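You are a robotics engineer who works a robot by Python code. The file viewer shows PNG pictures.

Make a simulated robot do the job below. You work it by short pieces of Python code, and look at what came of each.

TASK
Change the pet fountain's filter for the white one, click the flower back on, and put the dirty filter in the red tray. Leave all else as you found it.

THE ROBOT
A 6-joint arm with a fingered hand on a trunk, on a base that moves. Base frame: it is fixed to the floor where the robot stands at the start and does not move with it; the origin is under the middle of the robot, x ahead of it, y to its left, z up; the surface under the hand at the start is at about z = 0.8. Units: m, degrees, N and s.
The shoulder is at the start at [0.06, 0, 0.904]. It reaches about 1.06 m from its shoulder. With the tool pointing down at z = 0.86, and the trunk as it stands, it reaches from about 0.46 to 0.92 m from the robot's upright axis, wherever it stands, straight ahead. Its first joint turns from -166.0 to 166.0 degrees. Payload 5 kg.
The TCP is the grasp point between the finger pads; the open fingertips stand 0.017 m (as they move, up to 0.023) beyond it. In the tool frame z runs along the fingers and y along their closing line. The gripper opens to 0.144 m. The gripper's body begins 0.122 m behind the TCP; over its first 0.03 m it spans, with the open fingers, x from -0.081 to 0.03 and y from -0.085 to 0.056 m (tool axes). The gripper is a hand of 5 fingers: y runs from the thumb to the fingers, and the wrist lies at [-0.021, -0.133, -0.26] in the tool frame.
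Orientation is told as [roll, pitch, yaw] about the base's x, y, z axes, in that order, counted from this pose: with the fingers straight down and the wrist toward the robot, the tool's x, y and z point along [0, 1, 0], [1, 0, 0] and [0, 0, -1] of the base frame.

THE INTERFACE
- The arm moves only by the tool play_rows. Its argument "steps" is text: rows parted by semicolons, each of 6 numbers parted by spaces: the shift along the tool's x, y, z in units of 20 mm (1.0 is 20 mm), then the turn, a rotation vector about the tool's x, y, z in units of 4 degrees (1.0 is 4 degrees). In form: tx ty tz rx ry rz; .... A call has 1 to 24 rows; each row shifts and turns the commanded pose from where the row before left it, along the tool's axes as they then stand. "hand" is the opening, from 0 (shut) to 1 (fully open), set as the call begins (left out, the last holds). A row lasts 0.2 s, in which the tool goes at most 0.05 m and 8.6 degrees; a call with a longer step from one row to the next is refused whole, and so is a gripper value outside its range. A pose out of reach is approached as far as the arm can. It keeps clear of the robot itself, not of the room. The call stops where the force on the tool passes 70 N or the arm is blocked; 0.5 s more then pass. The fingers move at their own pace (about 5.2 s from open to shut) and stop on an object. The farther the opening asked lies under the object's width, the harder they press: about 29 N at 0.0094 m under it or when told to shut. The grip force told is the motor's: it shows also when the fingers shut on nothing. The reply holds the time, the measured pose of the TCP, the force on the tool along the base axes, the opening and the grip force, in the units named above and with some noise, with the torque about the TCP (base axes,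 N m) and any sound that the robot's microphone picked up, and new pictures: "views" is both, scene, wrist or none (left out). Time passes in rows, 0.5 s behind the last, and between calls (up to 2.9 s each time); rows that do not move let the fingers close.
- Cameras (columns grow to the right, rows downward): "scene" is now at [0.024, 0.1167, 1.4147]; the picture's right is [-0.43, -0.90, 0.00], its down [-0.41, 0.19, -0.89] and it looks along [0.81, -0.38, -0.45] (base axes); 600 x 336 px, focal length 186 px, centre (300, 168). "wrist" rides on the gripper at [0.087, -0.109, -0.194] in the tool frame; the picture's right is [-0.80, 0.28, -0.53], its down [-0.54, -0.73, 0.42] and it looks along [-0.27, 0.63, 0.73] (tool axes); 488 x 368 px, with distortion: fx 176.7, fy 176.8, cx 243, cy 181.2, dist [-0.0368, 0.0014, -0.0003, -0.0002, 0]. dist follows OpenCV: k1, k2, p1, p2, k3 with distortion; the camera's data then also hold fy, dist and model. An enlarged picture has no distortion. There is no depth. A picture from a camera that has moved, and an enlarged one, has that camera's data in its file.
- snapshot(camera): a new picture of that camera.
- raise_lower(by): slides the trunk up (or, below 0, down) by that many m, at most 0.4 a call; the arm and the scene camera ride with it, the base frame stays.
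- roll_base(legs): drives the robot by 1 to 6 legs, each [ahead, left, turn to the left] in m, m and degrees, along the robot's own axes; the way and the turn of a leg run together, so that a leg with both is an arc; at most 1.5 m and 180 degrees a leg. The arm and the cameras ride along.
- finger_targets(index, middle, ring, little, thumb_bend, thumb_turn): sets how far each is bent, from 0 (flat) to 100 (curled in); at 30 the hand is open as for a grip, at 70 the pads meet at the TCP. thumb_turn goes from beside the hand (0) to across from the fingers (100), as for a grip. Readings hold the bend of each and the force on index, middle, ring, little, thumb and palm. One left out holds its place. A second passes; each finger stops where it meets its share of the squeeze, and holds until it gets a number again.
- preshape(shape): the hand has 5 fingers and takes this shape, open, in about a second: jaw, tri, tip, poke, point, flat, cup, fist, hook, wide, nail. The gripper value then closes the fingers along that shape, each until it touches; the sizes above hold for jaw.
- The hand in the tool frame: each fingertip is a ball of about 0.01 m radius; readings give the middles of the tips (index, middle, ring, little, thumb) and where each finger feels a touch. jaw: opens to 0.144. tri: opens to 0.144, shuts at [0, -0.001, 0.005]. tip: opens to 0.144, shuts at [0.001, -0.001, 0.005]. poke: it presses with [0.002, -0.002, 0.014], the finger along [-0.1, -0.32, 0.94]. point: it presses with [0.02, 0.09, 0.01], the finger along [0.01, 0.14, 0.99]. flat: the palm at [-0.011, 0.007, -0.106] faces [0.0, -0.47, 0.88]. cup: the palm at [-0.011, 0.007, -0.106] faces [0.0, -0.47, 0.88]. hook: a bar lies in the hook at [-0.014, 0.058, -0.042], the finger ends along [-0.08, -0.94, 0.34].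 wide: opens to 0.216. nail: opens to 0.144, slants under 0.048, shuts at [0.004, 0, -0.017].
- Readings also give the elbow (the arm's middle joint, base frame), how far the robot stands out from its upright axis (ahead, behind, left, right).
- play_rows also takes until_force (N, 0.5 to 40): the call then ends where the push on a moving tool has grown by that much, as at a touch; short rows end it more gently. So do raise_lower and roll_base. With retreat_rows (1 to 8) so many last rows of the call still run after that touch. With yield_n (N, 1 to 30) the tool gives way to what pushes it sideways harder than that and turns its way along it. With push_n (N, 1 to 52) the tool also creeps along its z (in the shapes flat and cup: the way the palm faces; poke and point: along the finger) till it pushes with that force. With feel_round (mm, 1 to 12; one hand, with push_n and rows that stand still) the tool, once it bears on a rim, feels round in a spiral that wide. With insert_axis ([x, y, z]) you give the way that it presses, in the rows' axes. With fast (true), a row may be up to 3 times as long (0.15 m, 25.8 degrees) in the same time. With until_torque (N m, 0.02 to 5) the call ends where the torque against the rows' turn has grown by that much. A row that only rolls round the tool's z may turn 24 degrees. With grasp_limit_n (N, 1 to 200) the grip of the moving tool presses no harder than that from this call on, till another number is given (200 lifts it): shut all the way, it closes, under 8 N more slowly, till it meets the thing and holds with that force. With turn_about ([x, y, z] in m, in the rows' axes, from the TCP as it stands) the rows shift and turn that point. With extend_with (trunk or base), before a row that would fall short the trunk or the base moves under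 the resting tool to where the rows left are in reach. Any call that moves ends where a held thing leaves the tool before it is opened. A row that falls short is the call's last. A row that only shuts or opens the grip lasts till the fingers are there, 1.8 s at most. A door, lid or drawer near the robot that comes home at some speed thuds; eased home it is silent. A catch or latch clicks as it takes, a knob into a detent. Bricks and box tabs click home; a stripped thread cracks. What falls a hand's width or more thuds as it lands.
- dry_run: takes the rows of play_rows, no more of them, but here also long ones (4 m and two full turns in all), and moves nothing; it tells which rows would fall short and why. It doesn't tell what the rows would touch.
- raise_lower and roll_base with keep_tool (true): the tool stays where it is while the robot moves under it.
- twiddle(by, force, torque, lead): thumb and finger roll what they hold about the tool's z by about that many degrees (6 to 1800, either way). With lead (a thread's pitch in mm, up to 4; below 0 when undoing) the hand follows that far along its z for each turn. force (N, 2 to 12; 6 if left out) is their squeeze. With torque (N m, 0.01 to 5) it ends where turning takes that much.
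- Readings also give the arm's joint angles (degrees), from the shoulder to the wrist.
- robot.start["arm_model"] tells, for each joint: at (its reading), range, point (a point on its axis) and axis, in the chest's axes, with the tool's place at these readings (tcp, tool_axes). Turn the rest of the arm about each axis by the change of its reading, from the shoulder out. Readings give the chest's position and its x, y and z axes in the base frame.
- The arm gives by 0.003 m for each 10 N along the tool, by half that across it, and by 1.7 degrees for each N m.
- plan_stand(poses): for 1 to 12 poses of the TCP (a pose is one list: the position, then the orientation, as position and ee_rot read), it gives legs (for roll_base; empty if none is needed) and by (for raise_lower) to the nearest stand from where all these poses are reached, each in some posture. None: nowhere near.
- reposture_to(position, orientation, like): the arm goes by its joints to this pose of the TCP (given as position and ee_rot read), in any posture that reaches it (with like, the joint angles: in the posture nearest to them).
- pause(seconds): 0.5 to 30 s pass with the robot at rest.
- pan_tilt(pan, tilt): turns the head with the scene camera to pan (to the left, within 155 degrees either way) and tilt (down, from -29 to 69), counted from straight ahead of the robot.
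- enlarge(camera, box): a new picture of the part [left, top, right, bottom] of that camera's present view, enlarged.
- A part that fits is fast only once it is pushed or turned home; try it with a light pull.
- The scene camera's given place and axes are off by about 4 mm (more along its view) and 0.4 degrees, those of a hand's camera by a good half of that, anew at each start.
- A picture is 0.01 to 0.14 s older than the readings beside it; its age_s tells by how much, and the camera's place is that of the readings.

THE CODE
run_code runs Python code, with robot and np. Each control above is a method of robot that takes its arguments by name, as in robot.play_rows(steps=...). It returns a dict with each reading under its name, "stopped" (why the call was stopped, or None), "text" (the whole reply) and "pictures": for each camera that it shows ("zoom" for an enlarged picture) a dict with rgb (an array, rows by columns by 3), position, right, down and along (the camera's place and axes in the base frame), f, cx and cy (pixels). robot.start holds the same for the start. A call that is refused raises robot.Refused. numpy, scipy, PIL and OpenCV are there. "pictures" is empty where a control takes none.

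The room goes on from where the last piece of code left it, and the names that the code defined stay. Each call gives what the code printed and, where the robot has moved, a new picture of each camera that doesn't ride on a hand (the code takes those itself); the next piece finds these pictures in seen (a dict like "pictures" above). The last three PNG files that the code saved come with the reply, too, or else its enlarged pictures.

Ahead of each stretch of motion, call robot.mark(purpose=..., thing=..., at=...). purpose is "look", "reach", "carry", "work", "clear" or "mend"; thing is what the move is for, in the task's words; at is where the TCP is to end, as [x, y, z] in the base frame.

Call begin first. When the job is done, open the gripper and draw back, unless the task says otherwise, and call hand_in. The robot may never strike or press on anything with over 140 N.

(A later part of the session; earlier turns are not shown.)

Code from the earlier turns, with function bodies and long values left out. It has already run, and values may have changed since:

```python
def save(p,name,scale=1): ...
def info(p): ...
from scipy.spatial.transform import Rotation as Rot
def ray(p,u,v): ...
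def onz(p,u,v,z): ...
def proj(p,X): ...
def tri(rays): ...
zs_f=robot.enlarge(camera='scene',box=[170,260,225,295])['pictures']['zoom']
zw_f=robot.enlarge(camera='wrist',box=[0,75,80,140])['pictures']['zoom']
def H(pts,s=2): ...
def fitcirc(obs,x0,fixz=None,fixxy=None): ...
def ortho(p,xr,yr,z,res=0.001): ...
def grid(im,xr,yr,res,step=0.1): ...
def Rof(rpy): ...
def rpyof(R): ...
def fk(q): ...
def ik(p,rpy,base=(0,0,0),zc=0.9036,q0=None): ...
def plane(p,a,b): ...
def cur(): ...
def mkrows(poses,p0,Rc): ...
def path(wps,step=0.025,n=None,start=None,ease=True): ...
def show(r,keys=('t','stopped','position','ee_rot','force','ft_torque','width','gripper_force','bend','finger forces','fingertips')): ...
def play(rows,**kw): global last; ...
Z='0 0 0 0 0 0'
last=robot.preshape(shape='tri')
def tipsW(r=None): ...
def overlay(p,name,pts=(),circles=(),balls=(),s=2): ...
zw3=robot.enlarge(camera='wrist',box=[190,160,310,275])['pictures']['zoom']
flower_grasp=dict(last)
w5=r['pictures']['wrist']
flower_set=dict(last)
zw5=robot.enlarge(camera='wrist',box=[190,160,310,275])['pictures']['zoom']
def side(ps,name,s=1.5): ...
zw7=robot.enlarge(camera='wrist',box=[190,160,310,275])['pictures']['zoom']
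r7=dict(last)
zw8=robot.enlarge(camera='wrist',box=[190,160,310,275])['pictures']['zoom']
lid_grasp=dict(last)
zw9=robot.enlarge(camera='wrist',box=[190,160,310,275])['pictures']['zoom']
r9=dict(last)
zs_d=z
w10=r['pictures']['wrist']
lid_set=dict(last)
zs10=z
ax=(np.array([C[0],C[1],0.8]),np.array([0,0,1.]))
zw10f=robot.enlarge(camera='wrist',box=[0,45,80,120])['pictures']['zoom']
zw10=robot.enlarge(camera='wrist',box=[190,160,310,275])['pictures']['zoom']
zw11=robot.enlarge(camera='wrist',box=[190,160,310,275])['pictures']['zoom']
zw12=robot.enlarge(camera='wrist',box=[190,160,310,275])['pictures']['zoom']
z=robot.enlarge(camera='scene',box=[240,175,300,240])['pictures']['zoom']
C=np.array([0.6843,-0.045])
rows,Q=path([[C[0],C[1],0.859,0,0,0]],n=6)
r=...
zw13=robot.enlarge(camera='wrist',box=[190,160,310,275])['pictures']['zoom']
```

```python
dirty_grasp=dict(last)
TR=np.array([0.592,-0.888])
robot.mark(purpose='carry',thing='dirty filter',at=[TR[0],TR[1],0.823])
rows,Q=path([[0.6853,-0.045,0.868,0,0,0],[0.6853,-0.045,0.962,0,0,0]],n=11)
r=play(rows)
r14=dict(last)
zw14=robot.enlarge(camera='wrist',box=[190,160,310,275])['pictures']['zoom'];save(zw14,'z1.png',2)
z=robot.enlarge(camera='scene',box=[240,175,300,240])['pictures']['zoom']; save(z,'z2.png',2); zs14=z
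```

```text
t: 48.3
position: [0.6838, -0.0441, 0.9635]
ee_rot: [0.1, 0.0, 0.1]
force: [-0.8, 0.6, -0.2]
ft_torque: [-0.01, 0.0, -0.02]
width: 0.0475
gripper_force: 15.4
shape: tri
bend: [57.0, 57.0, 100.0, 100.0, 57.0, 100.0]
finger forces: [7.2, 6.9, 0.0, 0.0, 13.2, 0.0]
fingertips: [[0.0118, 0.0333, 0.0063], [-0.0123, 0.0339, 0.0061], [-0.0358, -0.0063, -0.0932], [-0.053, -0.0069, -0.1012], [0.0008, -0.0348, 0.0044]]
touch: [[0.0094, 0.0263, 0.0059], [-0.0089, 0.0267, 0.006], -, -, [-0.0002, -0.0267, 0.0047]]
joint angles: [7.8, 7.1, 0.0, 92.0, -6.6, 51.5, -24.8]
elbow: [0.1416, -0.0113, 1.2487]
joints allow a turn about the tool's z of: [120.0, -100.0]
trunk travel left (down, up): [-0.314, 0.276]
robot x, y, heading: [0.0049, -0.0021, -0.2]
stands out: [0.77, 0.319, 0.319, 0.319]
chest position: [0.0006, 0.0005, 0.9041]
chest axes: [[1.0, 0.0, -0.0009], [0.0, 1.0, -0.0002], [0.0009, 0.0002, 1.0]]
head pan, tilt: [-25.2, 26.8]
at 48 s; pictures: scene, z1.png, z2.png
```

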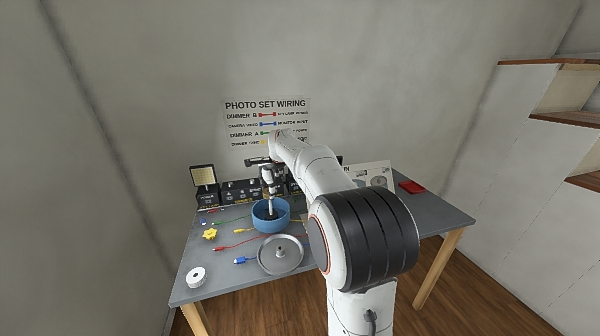

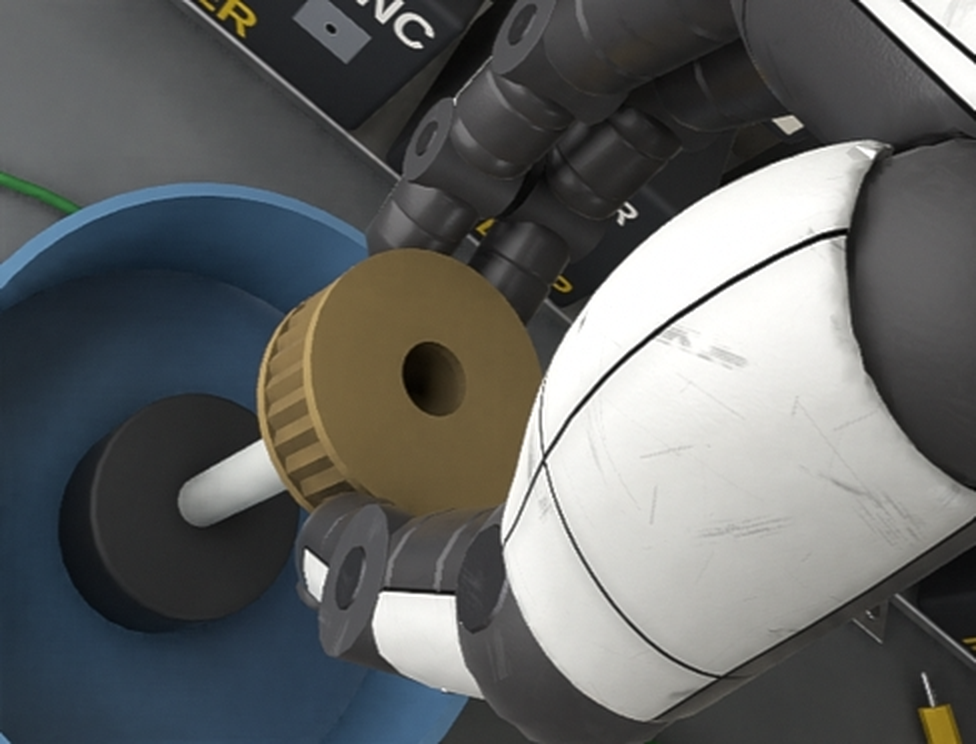

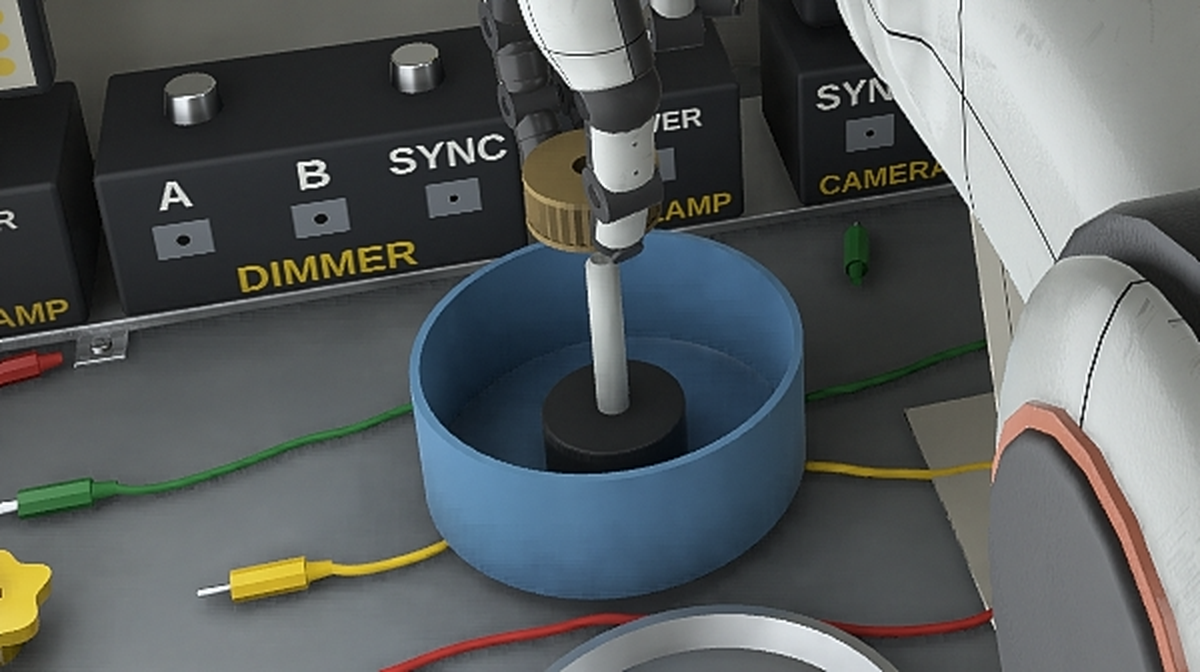

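```python
ra=ray(w5,*H([(152,718)])[0]);rb=ray(zw10f,*H([(403,294)])[0]);rc=ray(zw_f,*H([(451,354)])[0]);rd=ray(zs_f,*H([(565,286)])[0])
print(tri([ra,rb]),tri([ra,rb,rc]),tri([ra,rb,rc,rd]))
for o,d in (ra,rb,rc,rd): print(o+d*(0.824-o[2])/d[2])
print('blue tip',onz(w10,*H([(268,290)])[0],0.806),onz(w10,*H([(285,279)])[0],0.806),'edge',onz(w10,*H([(0,258)])[0],0.8),onz(w10,*H([(200,410)])[0],0.8))
def toTool(X,r): return Rof(r['ee_rot']).T@(np.array(X)-np.array(r['position']))
print('dirty hole in tool',toTool(onz(zw14,*H([(434,378)])[0],r14['position'][2]+0.0045),r14))
```

```text
(array([0.515 , 0.2637, 0.8237]), [np.float64(0.0010610172293010521), np.float64(0.001061017229301081)]) (array([0.5147, 0.2636, 0.8228]), [np.float64(0.001085303895166933), np.float64(0.001368040438541479), np.float64(0.0009459380056915216)]) (array([0.5153, 0.2625, 0.8254]), [np.float64(0.0011938657703504843), np.float64(0.002014166453699166), np.float64(0.002568163606163765), np.float64(0.00366515354174428)])
[0.5159 0.2631 0.824 ]
[0.5141 0.2643 0.824 ]
[0.5133 0.2617 0.824 ]
[0.5211 0.2625 0.824 ]
blue tip [0.52   0.1453 0.806 ] [0.5343 0.1433 0.806 ] edge [0.4558 0.244  0.8   ] [0.4387 0.1262 0.8   ]
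dirty hole in tool [-0.0005  0.0003 -0.0045]
at 48 s; pictures: none, as the robot has not moved
```

```python
WF=np.array([0.5152,0.2635]);D=np.array([0.501,0.188])
robot.mark(purpose='carry',thing='dirty filter',at=[D[0],D[1],0.82])
rows,Q=path([[0.62,0.05,0.962,0,0,3],[0.52,0.168,0.895,0,0,9],[D[0],D[1],0.835,0,0,10]],n=15)
r=play(rows)
r=play(['0 0 0.1 0 0 0']*12,until_force=2.5,views='wrist')
w15=r['pictures']['wrist'];save(w15,'w.png',2)
zw15=robot.enlarge(camera='wrist',box=[140,140,290,275])['pictures']['zoom'];save(zw15,'z1.png',2)
```

```text
t: 52.3
position: [0.5009, 0.1864, 0.8336]
ee_rot: [0.0, 0.0, 9.7]
force: [-0.2, 0.0, -1.2]
ft_torque: [0.01, 0.02, 0.01]
width: 0.0485
gripper_force: 15.0
shape: tri
bend: [57.0, 57.0, 100.0, 100.0, 56.0, 100.0]
finger forces: [6.7, 6.9, 0.0, 0.1, 13.1, 0.0]
fingertips: [[0.0132, 0.0333, 0.0046], [-0.0123, 0.0339, 0.0061], [-0.0358, -0.0063, -0.0932], [-0.053, -0.0069, -0.1012], [-0.0001, -0.0353, 0.0037]]
touch: [[0.0091, 0.026, 0.0048], [-0.0092, 0.0267, 0.0056], -, -, [-0.0015, -0.0273, 0.0041]]
joint angles: [-24.6, -12.0, 0.0, 130.8, -28.4, 30.6, 22.8]
elbow: [0.0291, -0.0189, 1.257]
joints allow a turn about the tool's z of: [210.0, 0.0]
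trunk travel left (down, up): [-0.314, 0.276]
robot x, y, heading: [0.0049, -0.0021, -0.2]
stands out: [0.59, 0.319, 0.319, 0.319]
chest position: [0.0002, 0.001, 0.904]
chest axes: [[1.0, 0.0, -0.0004], [0.0, 1.0, -0.0007], [0.0004, 0.0007, 1.0]]
head pan, tilt: [-25.2, 26.8]
t: 54.7
position: [0.5013, 0.1869, 0.819]
ee_rot: [0.0, 0.0, 9.7]
force: [0.3, 0.3, 0.7]
ft_torque: [0.0, 0.02, 0.01]
width: 0.049
gripper_force: 15.4
shape: tri
bend: [57.0, 57.0, 100.0, 100.0, 55.0, 100.0]
finger forces: [6.8, 7.0, 0.0, 0.1, 13.4, 0.0]
fingertips: [[0.0132, 0.0333, 0.0046], [-0.0115, 0.0327, 0.0053], [-0.0358, -0.0063, -0.0932], [-0.053, -0.0069, -0.1012], [0.0001, -0.035, 0.0029]]
touch: [[0.0088, 0.0264, 0.0044], [-0.0084, 0.0268, 0.0046], -, -, [-0.0013, -0.0268, 0.0034]]
joint angles: [-24.6, -10.7, 0.0, 132.0, -29.6, 27.9, 25.5]
elbow: [0.0307, -0.0119, 1.256]
joints allow a turn about the tool's z of: [210.0, 0.0]
trunk travel left (down, up): [-0.314, 0.276]
robot x, y, heading: [0.0049, -0.0021, -0.2]
stands out: [0.59, 0.319, 0.319, 0.319]
chest position: [-0.0002, 0.0003, 0.904]
chest axes: [[1.0, 0.0, -0.0004], [0.0, 1.0, -0.0007], [0.0004, 0.0007, 1.0]]
head pan, tilt: [-25.2, 26.8]
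stopped in row 10: the force on the tool changed by as much as was asked; the commanded pose now lies on the row's line, as far along as the tool got
at 55 s; pictures: scene, w.png, z1.png
```

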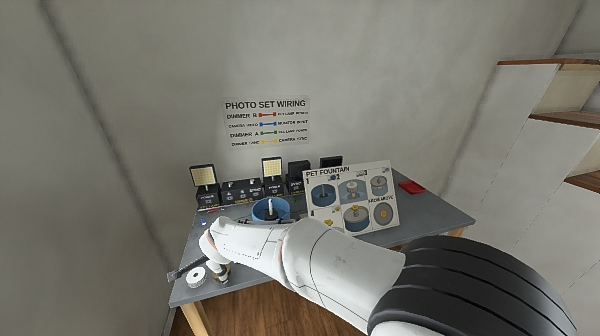

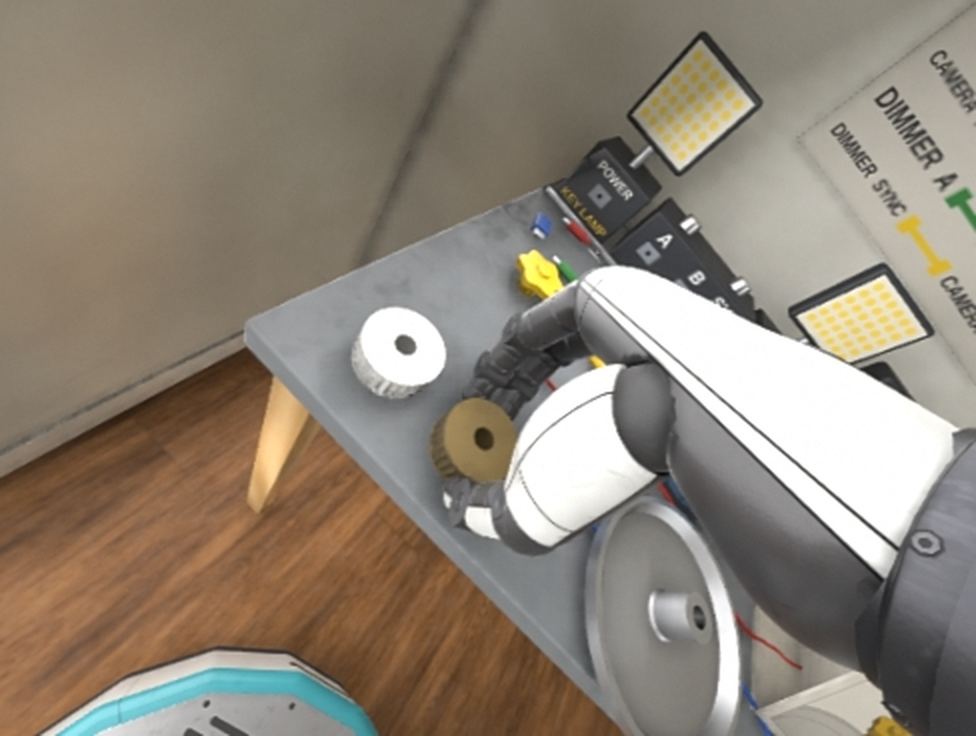

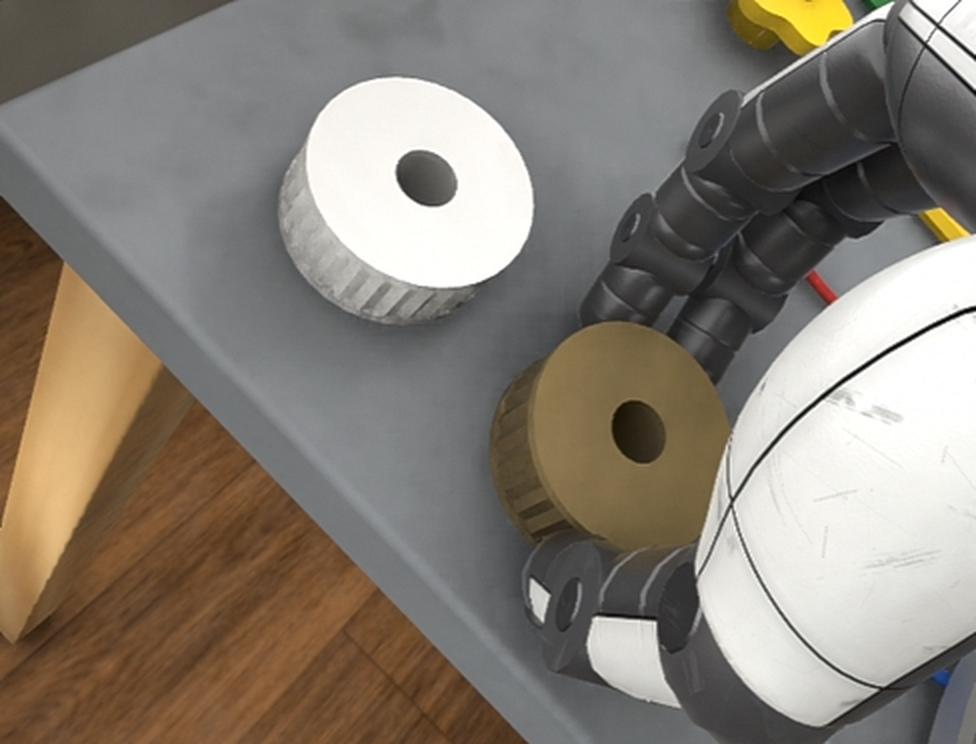

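```python
dirty_set=dict(last)
a=onz(zw15,*H([(427,178)])[0],0.824);b=onz(zw15,*H([(638,432)])[0],0.824);print(a,b)
WF=(a[:2]+WF)/2;print(WF)
robot.mark(purpose='clear',thing='dirty filter',at=[0.5013,0.187,0.852])
r=play([Z]*3,hand=0.53)
robot.mark(purpose='reach',thing='white filter',at=[WF[0],WF[1],0.82])
rows,Q=path([[0.502,0.191,0.85,0,0,10],[0.508,0.226,0.864,0,0,10],[WF[0],WF[1]-0.002,0.85,0,0,10],[WF[0],WF[1],0.8205,0,0,10]],n=12)
r=play(rows)
zw16=robot.enlarge(camera='wrist',box=[190,160,310,275])['pictures']['zoom'];save(zw16,'z1.png',2)
```

```text
[0.5166 0.2642 0.824 ] [0.5005 0.1864 0.824 ]
[0.5159 0.2639]
t: 56.7
position: [0.5014, 0.1869, 0.8191]
ee_rot: [0.0, 0.0, 9.7]
force: [-0.6, -0.2, 0.1]
mean force: [0.17, 0.15, 0.18]
ft_torque: [0.02, -0.03, 0.0]
width: 0.0752
gripper_force: 0.1
shape: tri
bend: [49.0, 49.0, 95.0, 96.0, 48.0, 100.0]
finger forces: [0.0, 0.0, 0.0, 0.0, 0.1, 0.1]
fingertips: [[0.0136, 0.0475, 0.0066], [-0.0116, 0.0476, 0.006], [-0.0351, -0.0098, -0.0784], [-0.0522, -0.01, -0.0874], [-0.0007, -0.049, 0.0042]]
joint angles: [-24.6, -10.7, 0.0, 132.0, -29.6, 27.9, 25.5]
elbow: [0.0307, -0.0119, 1.256]
joints allow a turn about the tool's z of: [210.0, 0.0]
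trunk travel left (down, up): [-0.314, 0.276]
robot x, y, heading: [0.0049, -0.0021, -0.2]
stands out: [0.6, 0.319, 0.319, 0.319]
chest position: [-0.0001, 0.0003, 0.904]
chest axes: [[1.0, 0.0, -0.0004], [0.0, 1.0, -0.0007], [0.0004, 0.0007, 1.0]]
head pan, tilt: [-25.2, 26.8]
t: 59.5
position: [0.5171, 0.2643, 0.8201]
ee_rot: [-0.3, 0.0, 10.2]
force: [0.2, -0.2, -0.5]
ft_torque: [0.02, -0.01, -0.02]
width: 0.0752
gripper_force: 0.0
shape: tri
bend: [49.0, 49.0, 95.0, 96.0, 48.0, 100.0]
finger forces: [0.0, 0.1, 0.1, 0.1, 0.0, 0.1]
fingertips: [[0.0136, 0.0475, 0.0066], [-0.0116, 0.0476, 0.006], [-0.0351, -0.0098, -0.0784], [-0.0506, -0.0106, -0.088], [-0.0007, -0.049, 0.0042]]
joint angles: [-33.7, -2.5, 0.0, 123.8, -39.6, 32.0, 39.3]
elbow: [0.0804, 0.0122, 1.2605]
joints allow a turn about the tool's z of: [200.0, 0.0]
trunk travel left (down, up): [-0.314, 0.276]
robot x, y, heading: [0.0049, -0.0021, -0.2]
stands out: [0.615, 0.319, 0.346, 0.319]
chest position: [-0.0, 0.0005, 0.904]
chest axes: [[1.0, 0.0, -0.0006], [0.0, 1.0, -0.001], [0.0006, 0.001, 1.0]]
head pan, tilt: [-25.2, 26.8]
at 59 s; pictures: scene, z1.png
```

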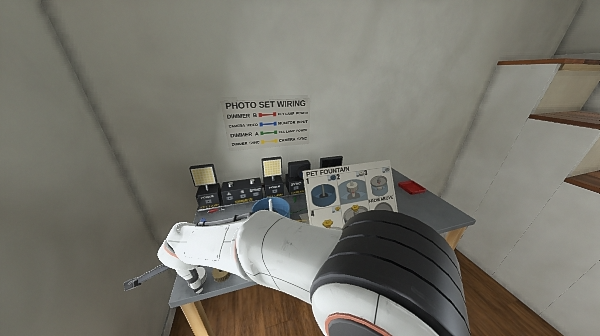

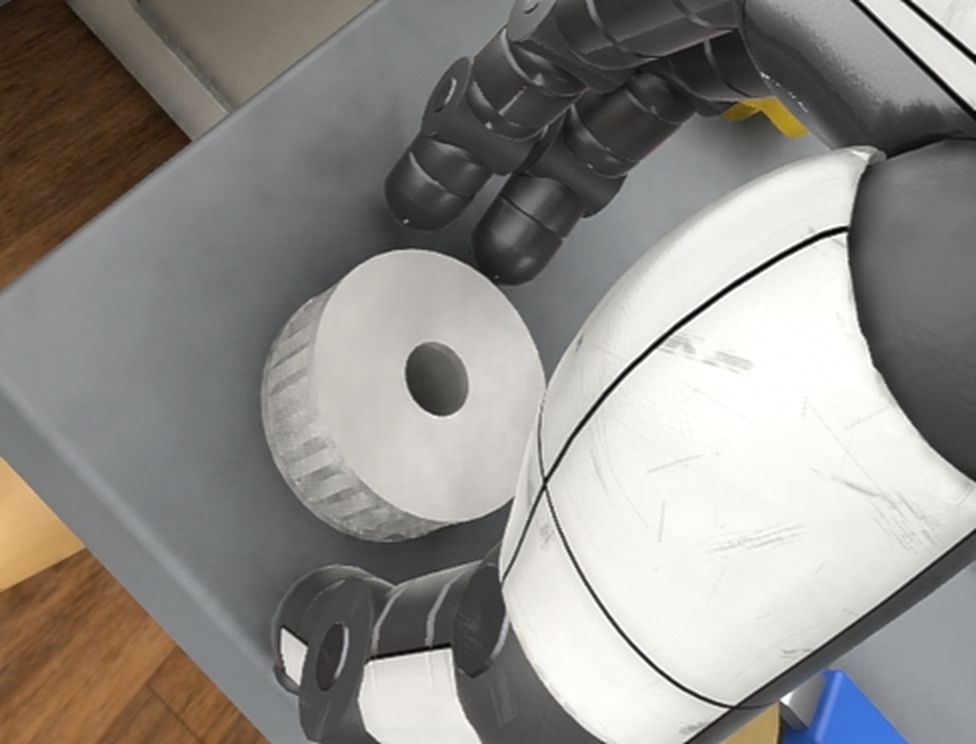

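```python
r=play([Z]*6,hand=0.2,grasp_limit_n=15)
white_grasp=dict(last)
robot.mark(purpose='carry',thing='white filter',at=[0.6845,-0.0447,0.8587])
if r['width']>0.04 and r['gripper_force']>10:
    rows,Q=path([[0.52,0.259,0.865,0,0,10],[0.585,0.14,0.955,0,0,6],[0.67,-0.02,0.968,0,0,1],[0.6845,-0.0447,0.95,0,0,0]],n=18)
    r=play(rows+[Z]*2)
zw17=robot.enlarge(camera='wrist',box=[190,160,310,275])['pictures']['zoom'];save(zw17,'z1.png',2)
z=robot.enlarge(camera='scene',box=[240,175,300,240])['pictures']['zoom']; save(z,'z2.png',2); zs17=z
```

```text
t: 61.5
position: [0.5171, 0.2642, 0.8205]
ee_rot: [-0.3, -0.1, 10.2]
force: [-0.2, -0.2, -0.1]
mean force: [-0.06, 0.18, 0.12]
ft_torque: [-0.01, -0.04, 0.01]
width: 0.0472
gripper_force: 14.9
shape: tri
bend: [58.0, 57.0, 100.0, 100.0, 56.0, 100.0]
finger forces: [6.9, 6.8, 0.0, 0.0, 13.8, 0.0]
fingertips: [[0.0125, 0.0323, 0.0054], [-0.0126, 0.0329, 0.0056], [-0.0362, -0.0078, -0.0926], [-0.0524, -0.0082, -0.0986], [0.0006, -0.0367, 0.0038]]
touch: [[0.0107, 0.0253, 0.0049], [-0.0108, 0.0248, 0.0062], -, -, [-0.0021, -0.0276, 0.0041]]
joint angles: [-33.7, -2.6, 0.0, 123.8, -39.7, 32.1, 39.4]
elbow: [0.0796, 0.0147, 1.2603]
joints allow a turn about the tool's z of: [200.0, 0.0]
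trunk travel left (down, up): [-0.314, 0.276]
robot x, y, heading: [0.0049, -0.0021, -0.2]
stands out: [0.605, 0.319, 0.346, 0.319]
chest position: [-0.0, 0.0005, 0.904]
chest axes: [[1.0, 0.0, -0.0005], [0.0, 1.0, -0.001], [0.0005, 0.001, 1.0]]
head pan, tilt: [-25.2, 26.8]
t: 66.0
position: [0.6837, -0.043, 0.9494]
ee_rot: [0.3, 0.1, 0.4]
force: [-0.3, 0.1, -0.3]
mean force: [-0.03, -0.18, -0.66]
ft_torque: [0.03, 0.0, -0.02]
width: 0.0472
gripper_force: 14.5
shape: tri
bend: [58.0, 57.0, 100.0, 100.0, 56.0, 100.0]
finger forces: [6.9, 6.8, 0.1, 0.0, 13.9, 0.0]
fingertips: [[0.0125, 0.0323, 0.0054], [-0.0126, 0.0329, 0.0056], [-0.0354, -0.0061, -0.093], [-0.0529, -0.0081, -0.1003], [0.0006, -0.0367, 0.0038]]
touch: [[0.0099, 0.0244, 0.0055], [-0.0105, 0.0268, 0.006], -, -, [-0.0016, -0.0288, 0.0041]]
joint angles: [7.9, 7.3, 0.0, 93.8, -5.3, 49.4, -25.0]
elbow: [0.1418, -0.0116, 1.2505]
joints allow a turn about the tool's z of: [120.0, -100.0]
trunk travel left (down, up): [-0.314, 0.276]
robot x, y, heading: [0.0049, -0.0021, -0.2]
stands out: [0.769, 0.319, 0.319, 0.319]
chest position: [0.0009, 0.0007, 0.905]
chest axes: [[1.0, 0.0, -0.001], [0.0, 1.0, -0.0002], [0.001, 0.0002, 1.0]]
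head pan, tilt: [-25.2, 26.8]
at 66 s; pictures: scene, z1.png, z2.png
```

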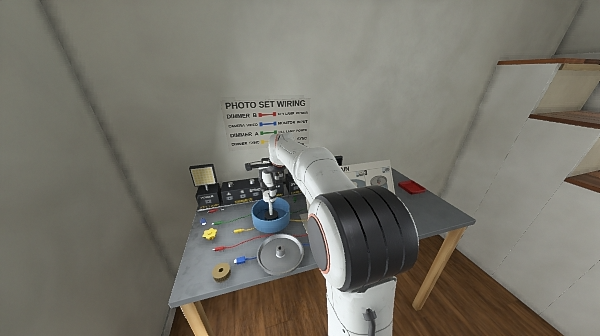

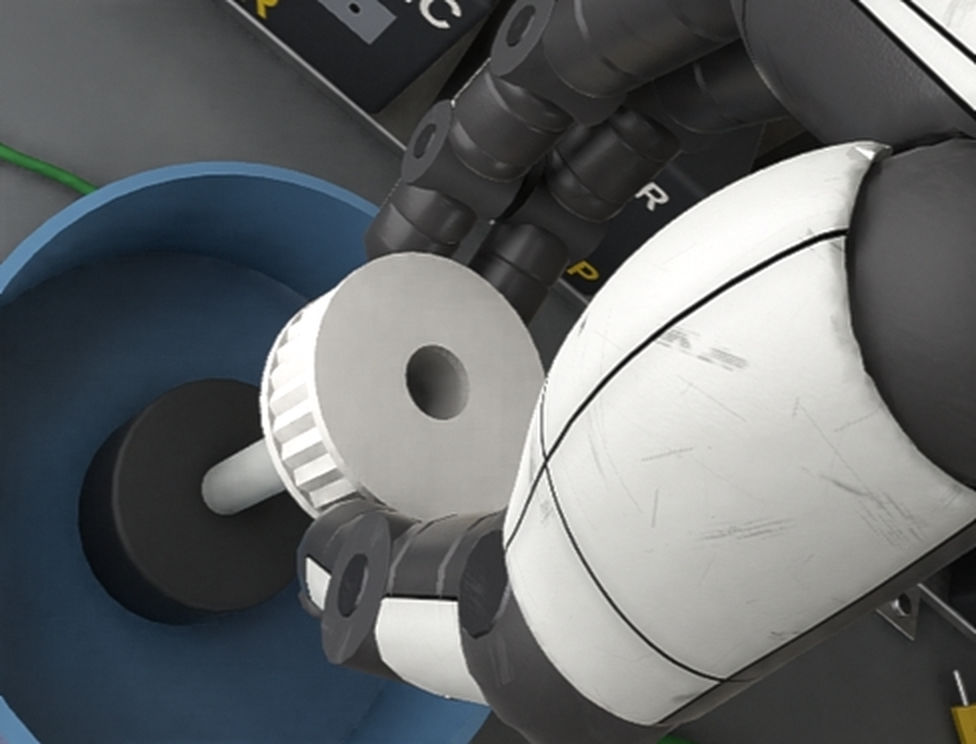

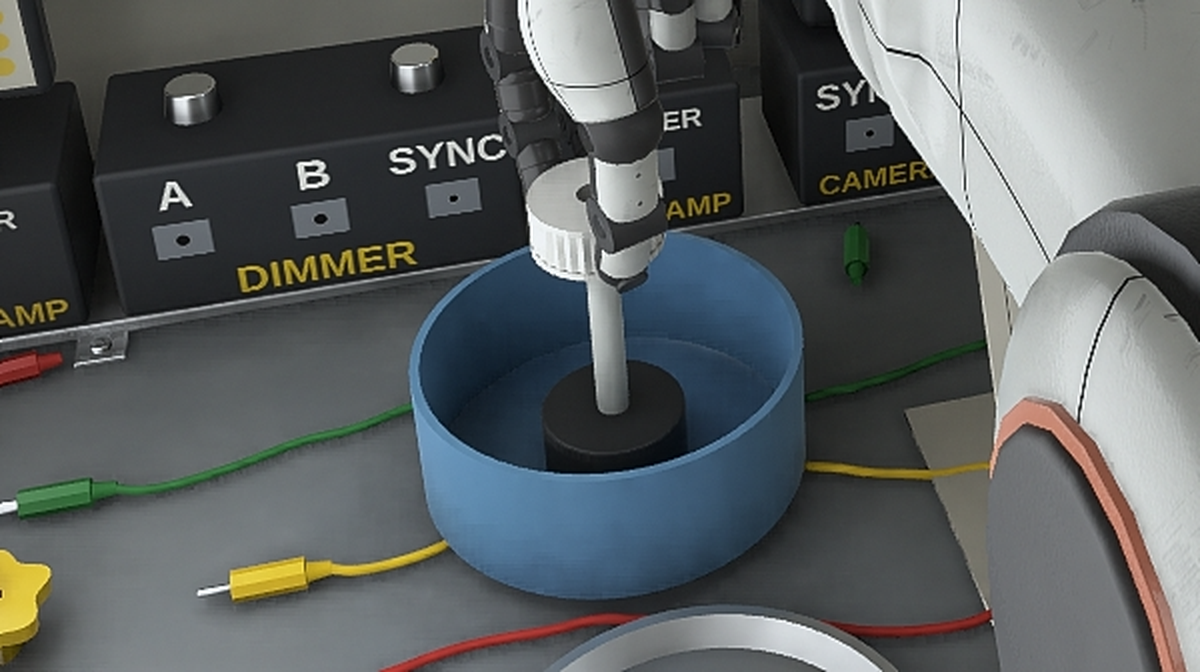

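```python
for p,uv in [(zw12,(491,344)),(zw8,(487,355)),(zw7,(423,380))]: print('stem',onz(p,*H([uv])[0],0.919))
print('dirty hole seated',onz(zw13,*H([(436,373)])[0],0.8625))
h=onz(zw17,*H([(437,382)])[0],last['position'][2]+0.0035);print('white hole',h,toTool(h,last))
```

```text
stem [ 0.6842 -0.0458  0.919 ]
stem [ 0.6852 -0.0453  0.919 ]
stem [ 0.6838 -0.0449  0.919 ]
dirty hole seated [ 0.683  -0.0441  0.8625]
white hole [ 0.6814 -0.0435  0.9529] [-0.0005 -0.0024 -0.0035]
at 66 s; pictures: none, as the robot has not moved
```

```python
r17=dict(last)
pairs=[(zw7,r7),(zw8,lid_grasp),(zw9,r9),(zw13,dirty_grasp),(zw14,r14),(zw3,flower_grasp),(zw5,flower_set),(zw10,lid_set),(zw15,dirty_set),(zw17,r17)]
Ms=[];Ps=[]
for p,r in pairs:
    R=Rof(r['ee_rot']);M=R.T@np.c_[p['right'],p['down'],p['along']];Ms.append(M);Ps.append(toTool(p['position'],r));print(Ps[-1],M[:,2])
Mm=Rot.from_matrix(np.array(Ms)).mean().as_matrix();Pm=np.mean(Ps,0)
def fix(p,r):
    R=Rof(r['ee_rot']);M=R@Mm;q=dict(p);q.update(position=np.array(r['position'])+R@Pm,right=M[:,0],down=M[:,1],along=M[:,2]);return q
r12=dict(position=[0.6854,-0.0452,0.897],ee_rot=[0.1,0,0.1])
for p,r,uv in [(zw12,r12,(491,344)),(zw8,lid_grasp,(487,355)),(zw7,r7,(423,380))]: print('stem',onz(fix(p,r),*H([uv])[0],0.919))
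print('dirty hole seated',onz(fix(zw13,dirty_grasp),*H([(436,373)])[0],0.8625))
h=onz(fix(zw17,r17),*H([(437,382)])[0],last['position'][2]+0.0035);print('white hole',h,toTool(h,last))
overlay(fix(zw17,r17),'z1.png',circles=[(0.6844,-0.0452,0.8385,0.0065),(0.6844,-0.0452,0.875,0.0805),(0.6844,-0.0452,0.875,0.0065),(h[0],h[1],h[2],0.028),(h[0],h[1],h[2]-0.024,0.028)])
overlay(fix(zw14,r14),'z2.png',circles=[(0.6844,-0.0452,0.8385,0.0065),(0.6844,-0.0452,0.875,0.0805),(0.6844,-0.0452,0.875,0.0065)])
```

```text
[ 0.0874 -0.1086 -0.1937] [-0.2661  0.626   0.7331]
[ 0.0862 -0.1075 -0.1946] [-0.2666  0.6285  0.7307]
[ 0.0864 -0.1088 -0.1931] [-0.2674  0.6273  0.7314]
[ 0.0866 -0.1096 -0.193 ] [-0.2654  0.6282  0.7314]
[ 0.0859 -0.1081 -0.1948] [-0.2655  0.628   0.7315]
[ 0.0878 -0.108  -0.1944] [-0.2664  0.6288  0.7306]
[ 0.0872 -0.1084 -0.1946] [-0.2684  0.6256  0.7326]
[ 0.0863 -0.109  -0.1943] [-0.2645  0.6271  0.7326]
[ 0.0875 -0.1093 -0.1952] [-0.2688  0.6284  0.73  ]
[ 0.0871 -0.1091 -0.1932] [-0.2679  0.6255  0.7328]
stem [ 0.6875 -0.0461  0.919 ]
stem [ 0.6833 -0.0444  0.919 ]
stem [ 0.6845 -0.0459  0.919 ]
dirty hole seated [ 0.6843 -0.0445  0.8625]
white hole [ 0.683  -0.0441  0.9529] [-0.001  -0.0007 -0.0035]
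at 66 s; pictures: z1.png, z2.png
```

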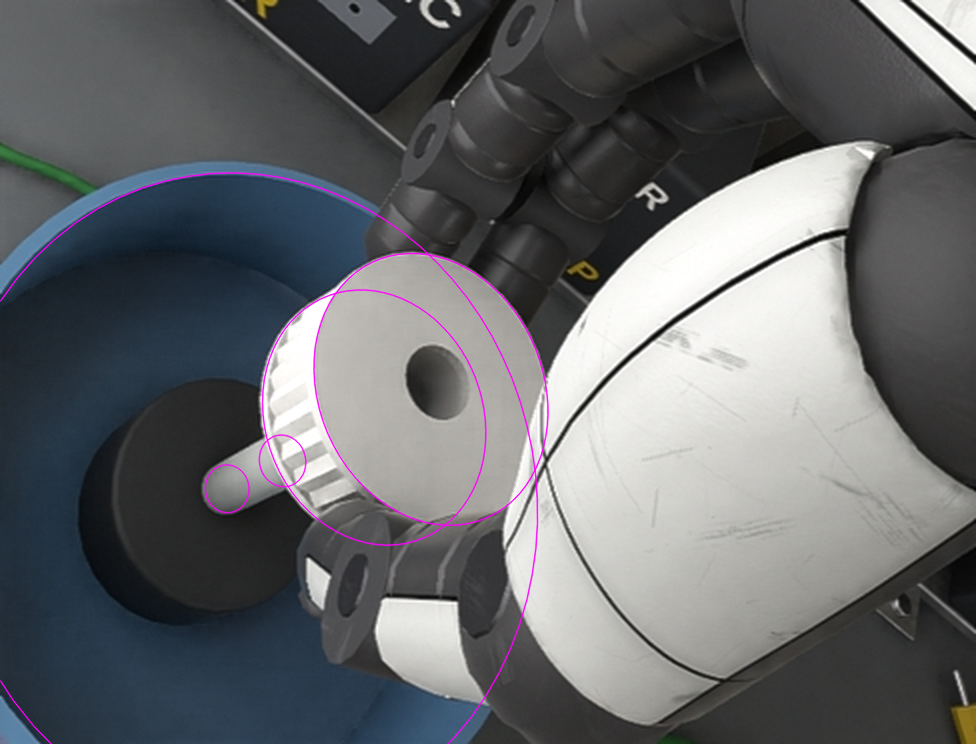

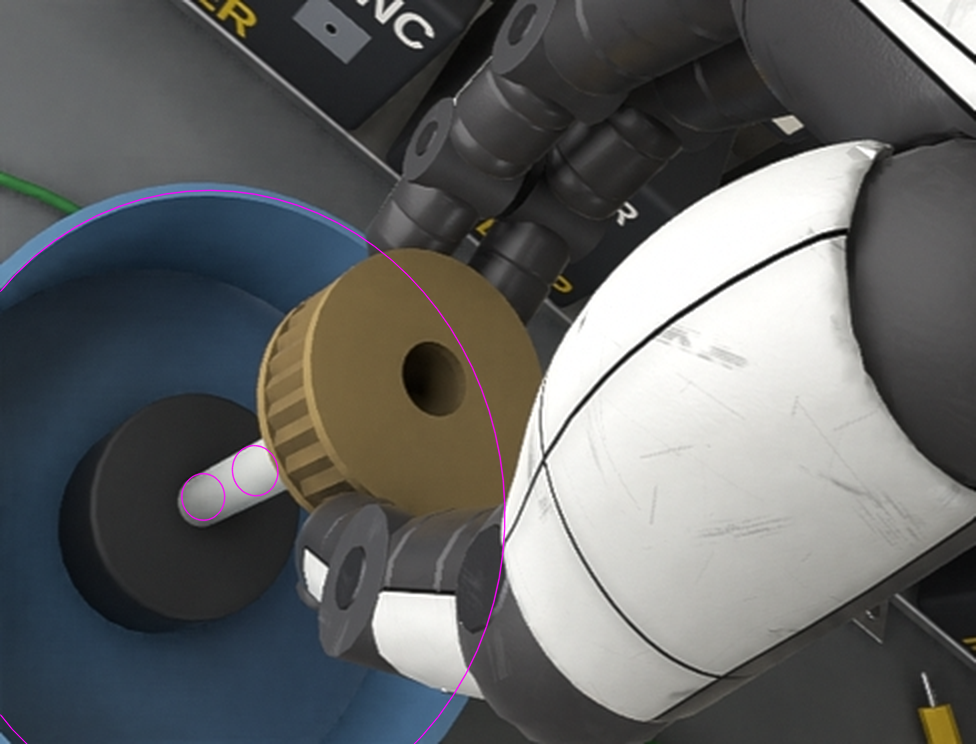

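```python
p0,e0=cur();tx,ty=p0[0]+0.0014,p0[1]-0.0011
poses=[(np.array([tx,ty,z]),Rof([0,0,0.4])) for z in [0.946,0.943,0.9405,0.938,0.935,0.931,0.926,0.921,0.916,0.911,0.906,0.901,0.896,0.891,0.886,0.881,0.876,0.871,0.867,0.864,0.861,0.8585,0.856,0.853]]
r=play(mkrows(poses,p0,Rof(e0)),until_force=4)
zw18=robot.enlarge(camera='wrist',box=[190,160,310,275])['pictures']['zoom'];save(zw18,'z1.png',2)
z=robot.enlarge(camera='scene',box=[240,175,300,240])['pictures']['zoom']; save(z,'z2.png',2)
```

```text
t: 68.0
position: [0.684, -0.045, 0.9341]
ee_rot: [-0.1, -0.3, 0.1]
force: [1.3, 1.7, 0.8]
ft_torque: [0.05, -0.06, -0.01]
width: 0.0471
gripper_force: 14.8
shape: tri
bend: [57.0, 57.0, 100.0, 100.0, 56.0, 100.0]
finger forces: [7.6, 7.3, 0.0, 0.0, 13.6, 0.0]
fingertips: [[0.0133, 0.033, 0.0039], [-0.0126, 0.0329, 0.0056], [-0.0354, -0.0061, -0.093], [-0.0529, -0.0081, -0.1003], [0.0006, -0.0367, 0.0038]]
touch: [[0.01, 0.0263, 0.005], [-0.0106, 0.0258, 0.0049], -, -, [-0.0004, -0.0269, 0.0044]]
joint angles: [7.8, 7.5, 0.0, 95.7, -5.0, 46.6, -24.0]
elbow: [0.1423, -0.0121, 1.2493]
joints allow a turn about the tool's z of: [120.0, -100.0]
trunk travel left (down, up): [-0.314, 0.276]
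robot x, y, heading: [0.0049, -0.0021, -0.2]
stands out: [0.77, 0.319, 0.319, 0.319]
chest position: [0.001, 0.0008, 0.905]
chest axes: [[1.0, 0.0, -0.0011], [0.0, 1.0, -0.0003], [0.0011, 0.0003, 1.0]]
head pan, tilt: [-25.2, 26.8]
stopped in row 7: the force on the tool changed by as much as was asked; the commanded pose now lies on the row's line, as far along as the tool got
at 68 s; pictures: scene, z1.png, z2.png
```

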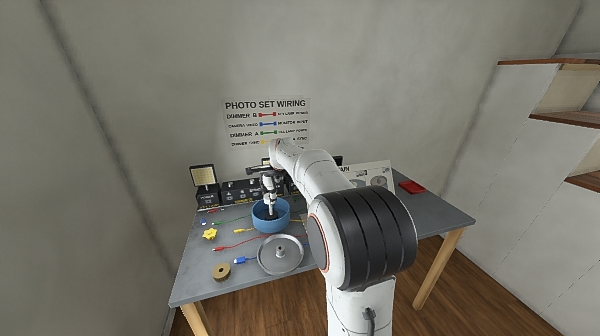

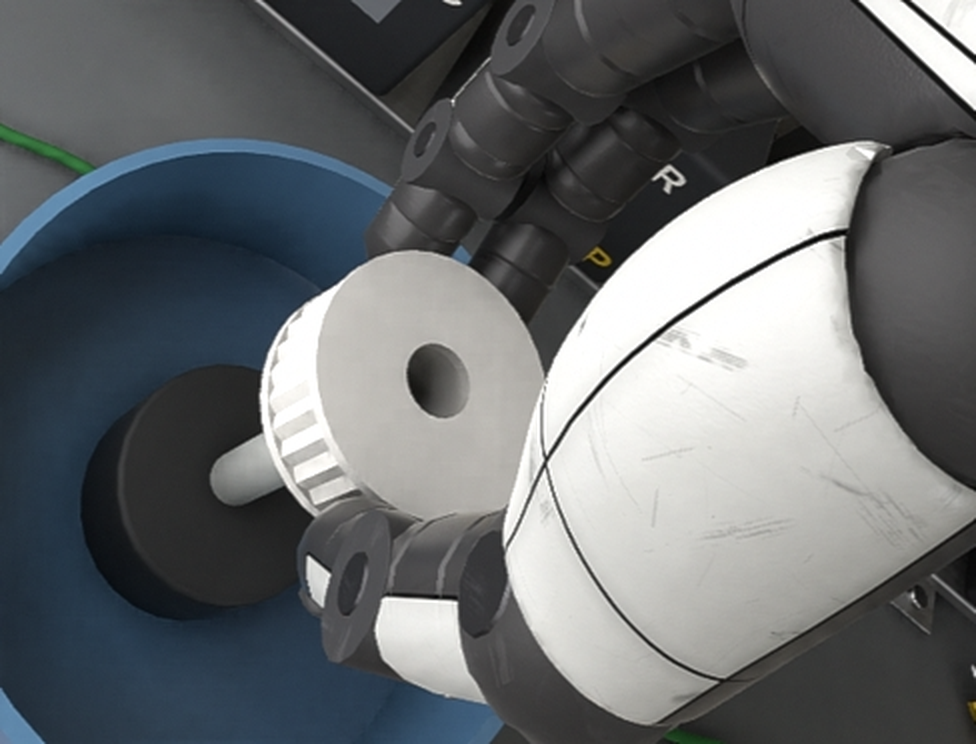

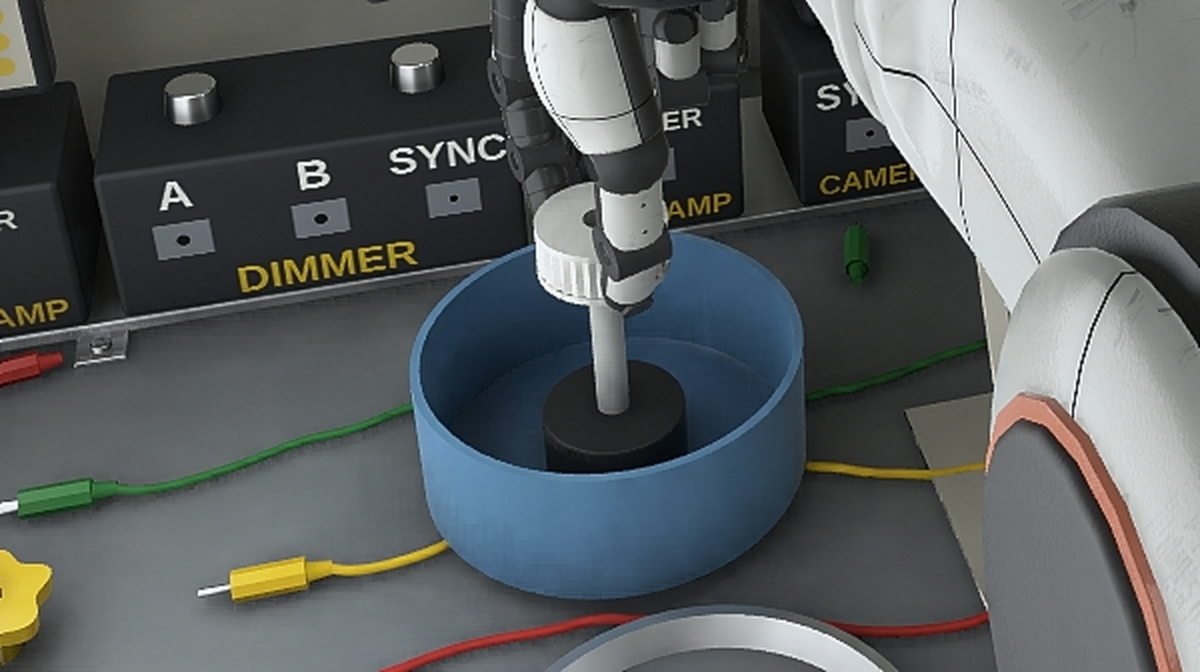

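```python
p0,e0=cur();tx,ty=p0[0]+0.0007,p0[1]+0.001
poses=[(np.array([tx,ty,z]),Rof([0,-0.1,0.1])) for z in [0.932,0.928,0.923,0.918,0.913,0.908,0.903,0.898,0.893,0.888,0.883,0.878,0.873,0.868,0.865,0.862,0.860,0.858,0.856,0.854,0.852]]
r=play(mkrows(poses,p0,Rof(e0)),until_force=5)
zw18=robot.enlarge(camera='wrist',box=[190,160,310,275])['pictures']['zoom'];save(zw18,'z1.png',2)
z=robot.enlarge(camera='scene',box=[240,175,300,240])['pictures']['zoom']; save(z,'z2.png',2)
```

```text
t: 72.8
position: [0.6851, -0.0455, 0.8586]
ee_rot: [0.1, 0.1, 0.0]
force: [0.3, 0.5, 1.3]
ft_torque: [0.03, -0.07, 0.0]
width: 0.0465
gripper_force: 15.0
shape: tri
bend: [57.0, 57.0, 100.0, 100.0, 57.0, 100.0]
finger forces: [7.2, 7.1, 0.1, 0.0, 13.4, 0.0]
fingertips: [[0.0125, 0.0318, 0.0052], [-0.0126, 0.0329, 0.0056], [-0.0357, -0.006, -0.0933], [-0.0523, -0.0072, -0.1014], [0.0006, -0.0367, 0.0038]]
touch: [[0.0102, 0.0248, 0.0053], [-0.0111, 0.0253, 0.0059], -, -, [-0.0009, -0.0283, 0.0045]]
joint angles: [7.7, 10.6, 0.0, 102.7, 0.2, 35.4, -23.3]
elbow: [0.1606, -0.0147, 1.245]
joints allow a turn about the tool's z of: [0.0, -110.0]
trunk travel left (down, up): [-0.314, 0.276]
robot x, y, heading: [0.0049, -0.0021, -0.2]
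stands out: [0.771, 0.319, 0.319, 0.319]
chest position: [0.001, 0.0007, 0.905]
chest axes: [[1.0, 0.0, -0.0011], [0.0, 1.0, -0.0002], [0.0011, 0.0002, 1.0]]
head pan, tilt: [-25.2, 26.8]
stopped in row 21: the force on the tool changed by as much as was asked; the commanded pose now lies on the row's line, as far along as the tool got
at 73 s; pictures: scene, z1.png, z2.png
```

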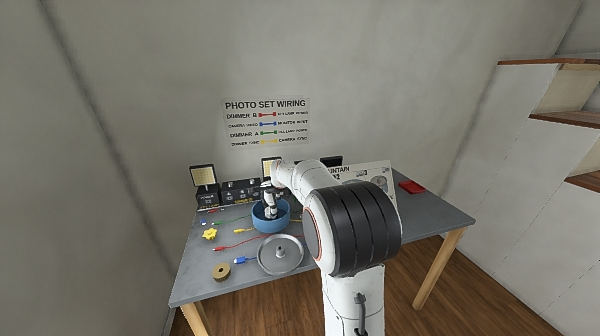

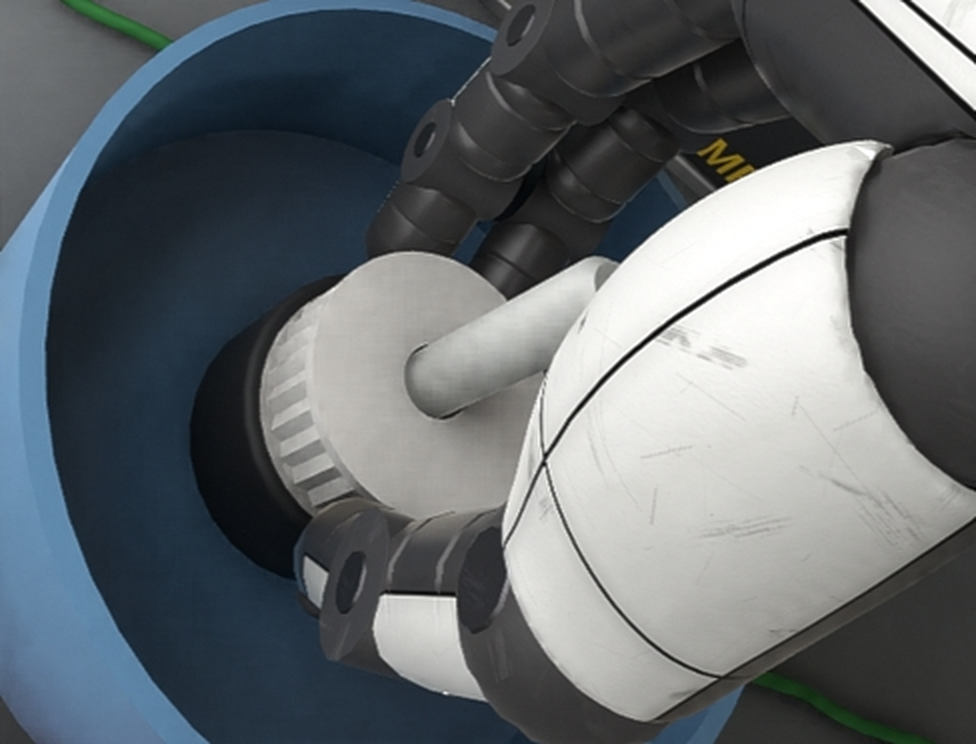

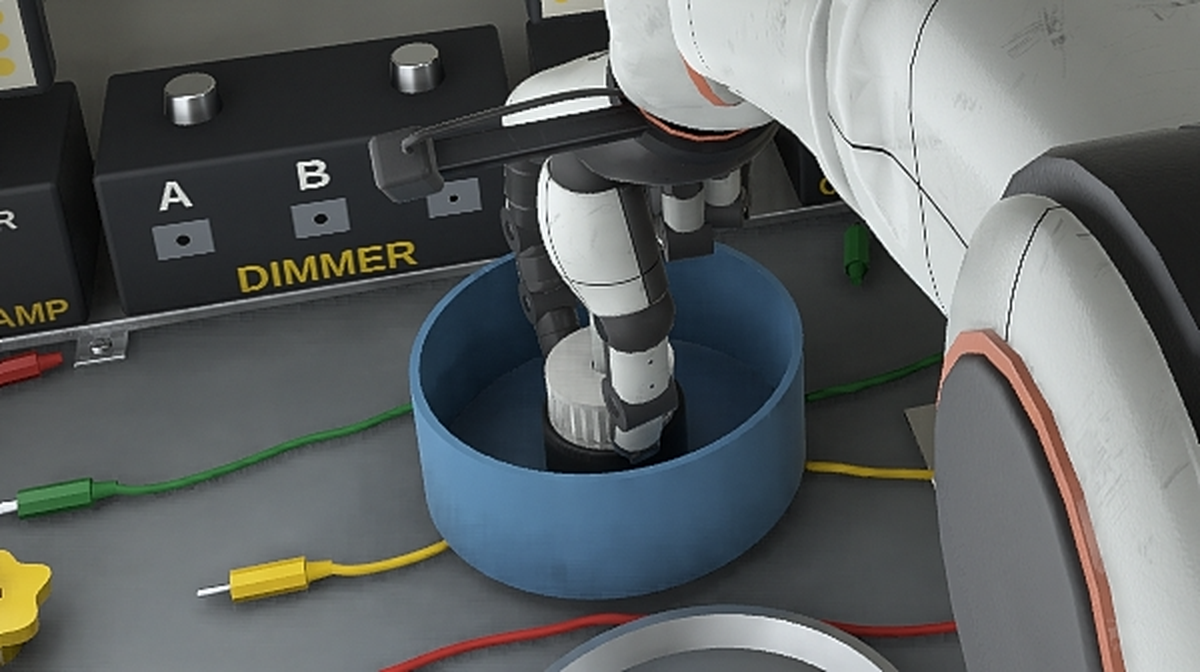

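```python
robot.mark(purpose='clear',thing='white filter',at=[0.684,-0.045,0.94])
r=play([Z]*3,hand=0.5)
robot.mark(purpose='reach',thing='fountain lid',at=[0.4935,-0.020,0.830])
rows,Q=path([[0.6848,-0.0455,0.905,0,0,0],[0.667,-0.044,0.953,0,0,0],[0.585,-0.033,0.958,0,0,0],[0.499,-0.0205,0.878,0,0,0],[0.4935,-0.020,0.8305,0,0,0]],n=20)
print(Q[:,:3])
r=play(rows)
zw19=robot.enlarge(camera='wrist',box=[190,160,310,275])['pictures']['zoom'];save(zw19,'z1.png',2)
z=robot.enlarge(camera='scene',box=[220,190,330,270])['pictures']['zoom']; save(z,'z2.png',2); zs19=z
```

```text
t: 74.9
position: [0.6849, -0.0455, 0.8584]
ee_rot: [0.1, 0.2, 0.0]
force: [-1.2, -0.2, -0.4]
mean force: [0.12, 0.15, 0.5]
ft_torque: [0.01, 0.03, 0.0]
width: 0.0717
gripper_force: 0.0
shape: tri
bend: [50.0, 50.0, 95.0, 96.0, 50.0, 100.0]
finger forces: [0.0, 0.0, 0.0, 0.0, 0.0, 0.0]
fingertips: [[0.0132, 0.0459, 0.0063], [-0.0118, 0.0464, 0.0058], [-0.0346, -0.0101, -0.0786], [-0.0511, -0.0114, -0.088], [-0.0001, -0.048, 0.0041]]
joint angles: [7.7, 10.6, 0.0, 102.7, 0.2, 35.4, -23.2]
elbow: [0.1606, -0.0147, 1.245]
joints allow a turn about the tool's z of: [0.0, -110.0]
trunk travel left (down, up): [-0.314, 0.276]
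robot x, y, heading: [0.0049, -0.0021, -0.2]
stands out: [0.779, 0.319, 0.319, 0.319]
chest position: [0.001, 0.0007, 0.905]
chest axes: [[1.0, 0.0, -0.0011], [0.0, 1.0, -0.0002], [0.0011, 0.0002, 1.0]]
head pan, tilt: [-25.2, 26.8]
[[ 0.6849 -0.0455  0.867 ]
 [ 0.6849 -0.0455  0.8784]
 [ 0.6848 -0.0455  0.8921]
 [ 0.6847 -0.0455  0.9078]
 [ 0.6809 -0.0452  0.9285]
 [ 0.6726 -0.0445  0.9481]
 [ 0.6613 -0.0434  0.9541]
 [ 0.6414 -0.0409  0.956 ]
 [ 0.6162 -0.0374  0.9574]
 [ 0.5917 -0.0339  0.958 ]
 [ 0.5717 -0.0311  0.9558]
 [ 0.5514 -0.0281  0.9458]
 [ 0.5324 -0.0253  0.9304]
 [ 0.5166 -0.0229  0.9126]
 [ 0.5054 -0.0213  0.8949]
 [ 0.4993 -0.0205  0.8793]
 [ 0.4965 -0.0203  0.8652]
 [ 0.4947 -0.0201  0.8515]
 [ 0.4937 -0.02    0.8396]
 [ 0.4935 -0.02    0.8305]]
t: 79.3
position: [0.4933, -0.02, 0.8302]
ee_rot: [-0.2, -0.1, 0.0]
force: [-0.2, 0.0, -0.4]
ft_torque: [0.01, -0.01, 0.0]
width: 0.0718
gripper_force: 0.1
shape: tri
bend: [50.0, 50.0, 95.0, 96.0, 50.0, 100.0]
finger forces: [0.1, 0.0, 0.1, 0.0, 0.0, 0.0]
fingertips: [[0.0132, 0.0459, 0.0063], [-0.0118, 0.0464, 0.0058], [-0.0346, -0.0101, -0.0786], [-0.0522, -0.0117, -0.0886], [-0.0001, -0.048, 0.0041]]
joint angles: [7.8, -18.8, 0.0, 137.5, 3.6, 28.8, -23.6]
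elbow: [-0.0174, 0.0086, 1.2527]
joints allow a turn about the tool's z of: [0.0, 0.0]
trunk travel left (down, up): [-0.314, 0.276]
robot x, y, heading: [0.0049, -0.0021, -0.2]
stands out: [0.587, 0.319, 0.319, 0.319]
chest position: [-0.0006, 0.0003, 0.9039]
chest axes: [[1.0, 0.0, -0.0003], [0.0, 1.0, -0.0003], [0.0003, 0.0003, 1.0]]
head pan, tilt: [-25.2, 26.8]
at 79 s; pictures: scene, z1.png, z2.png
```

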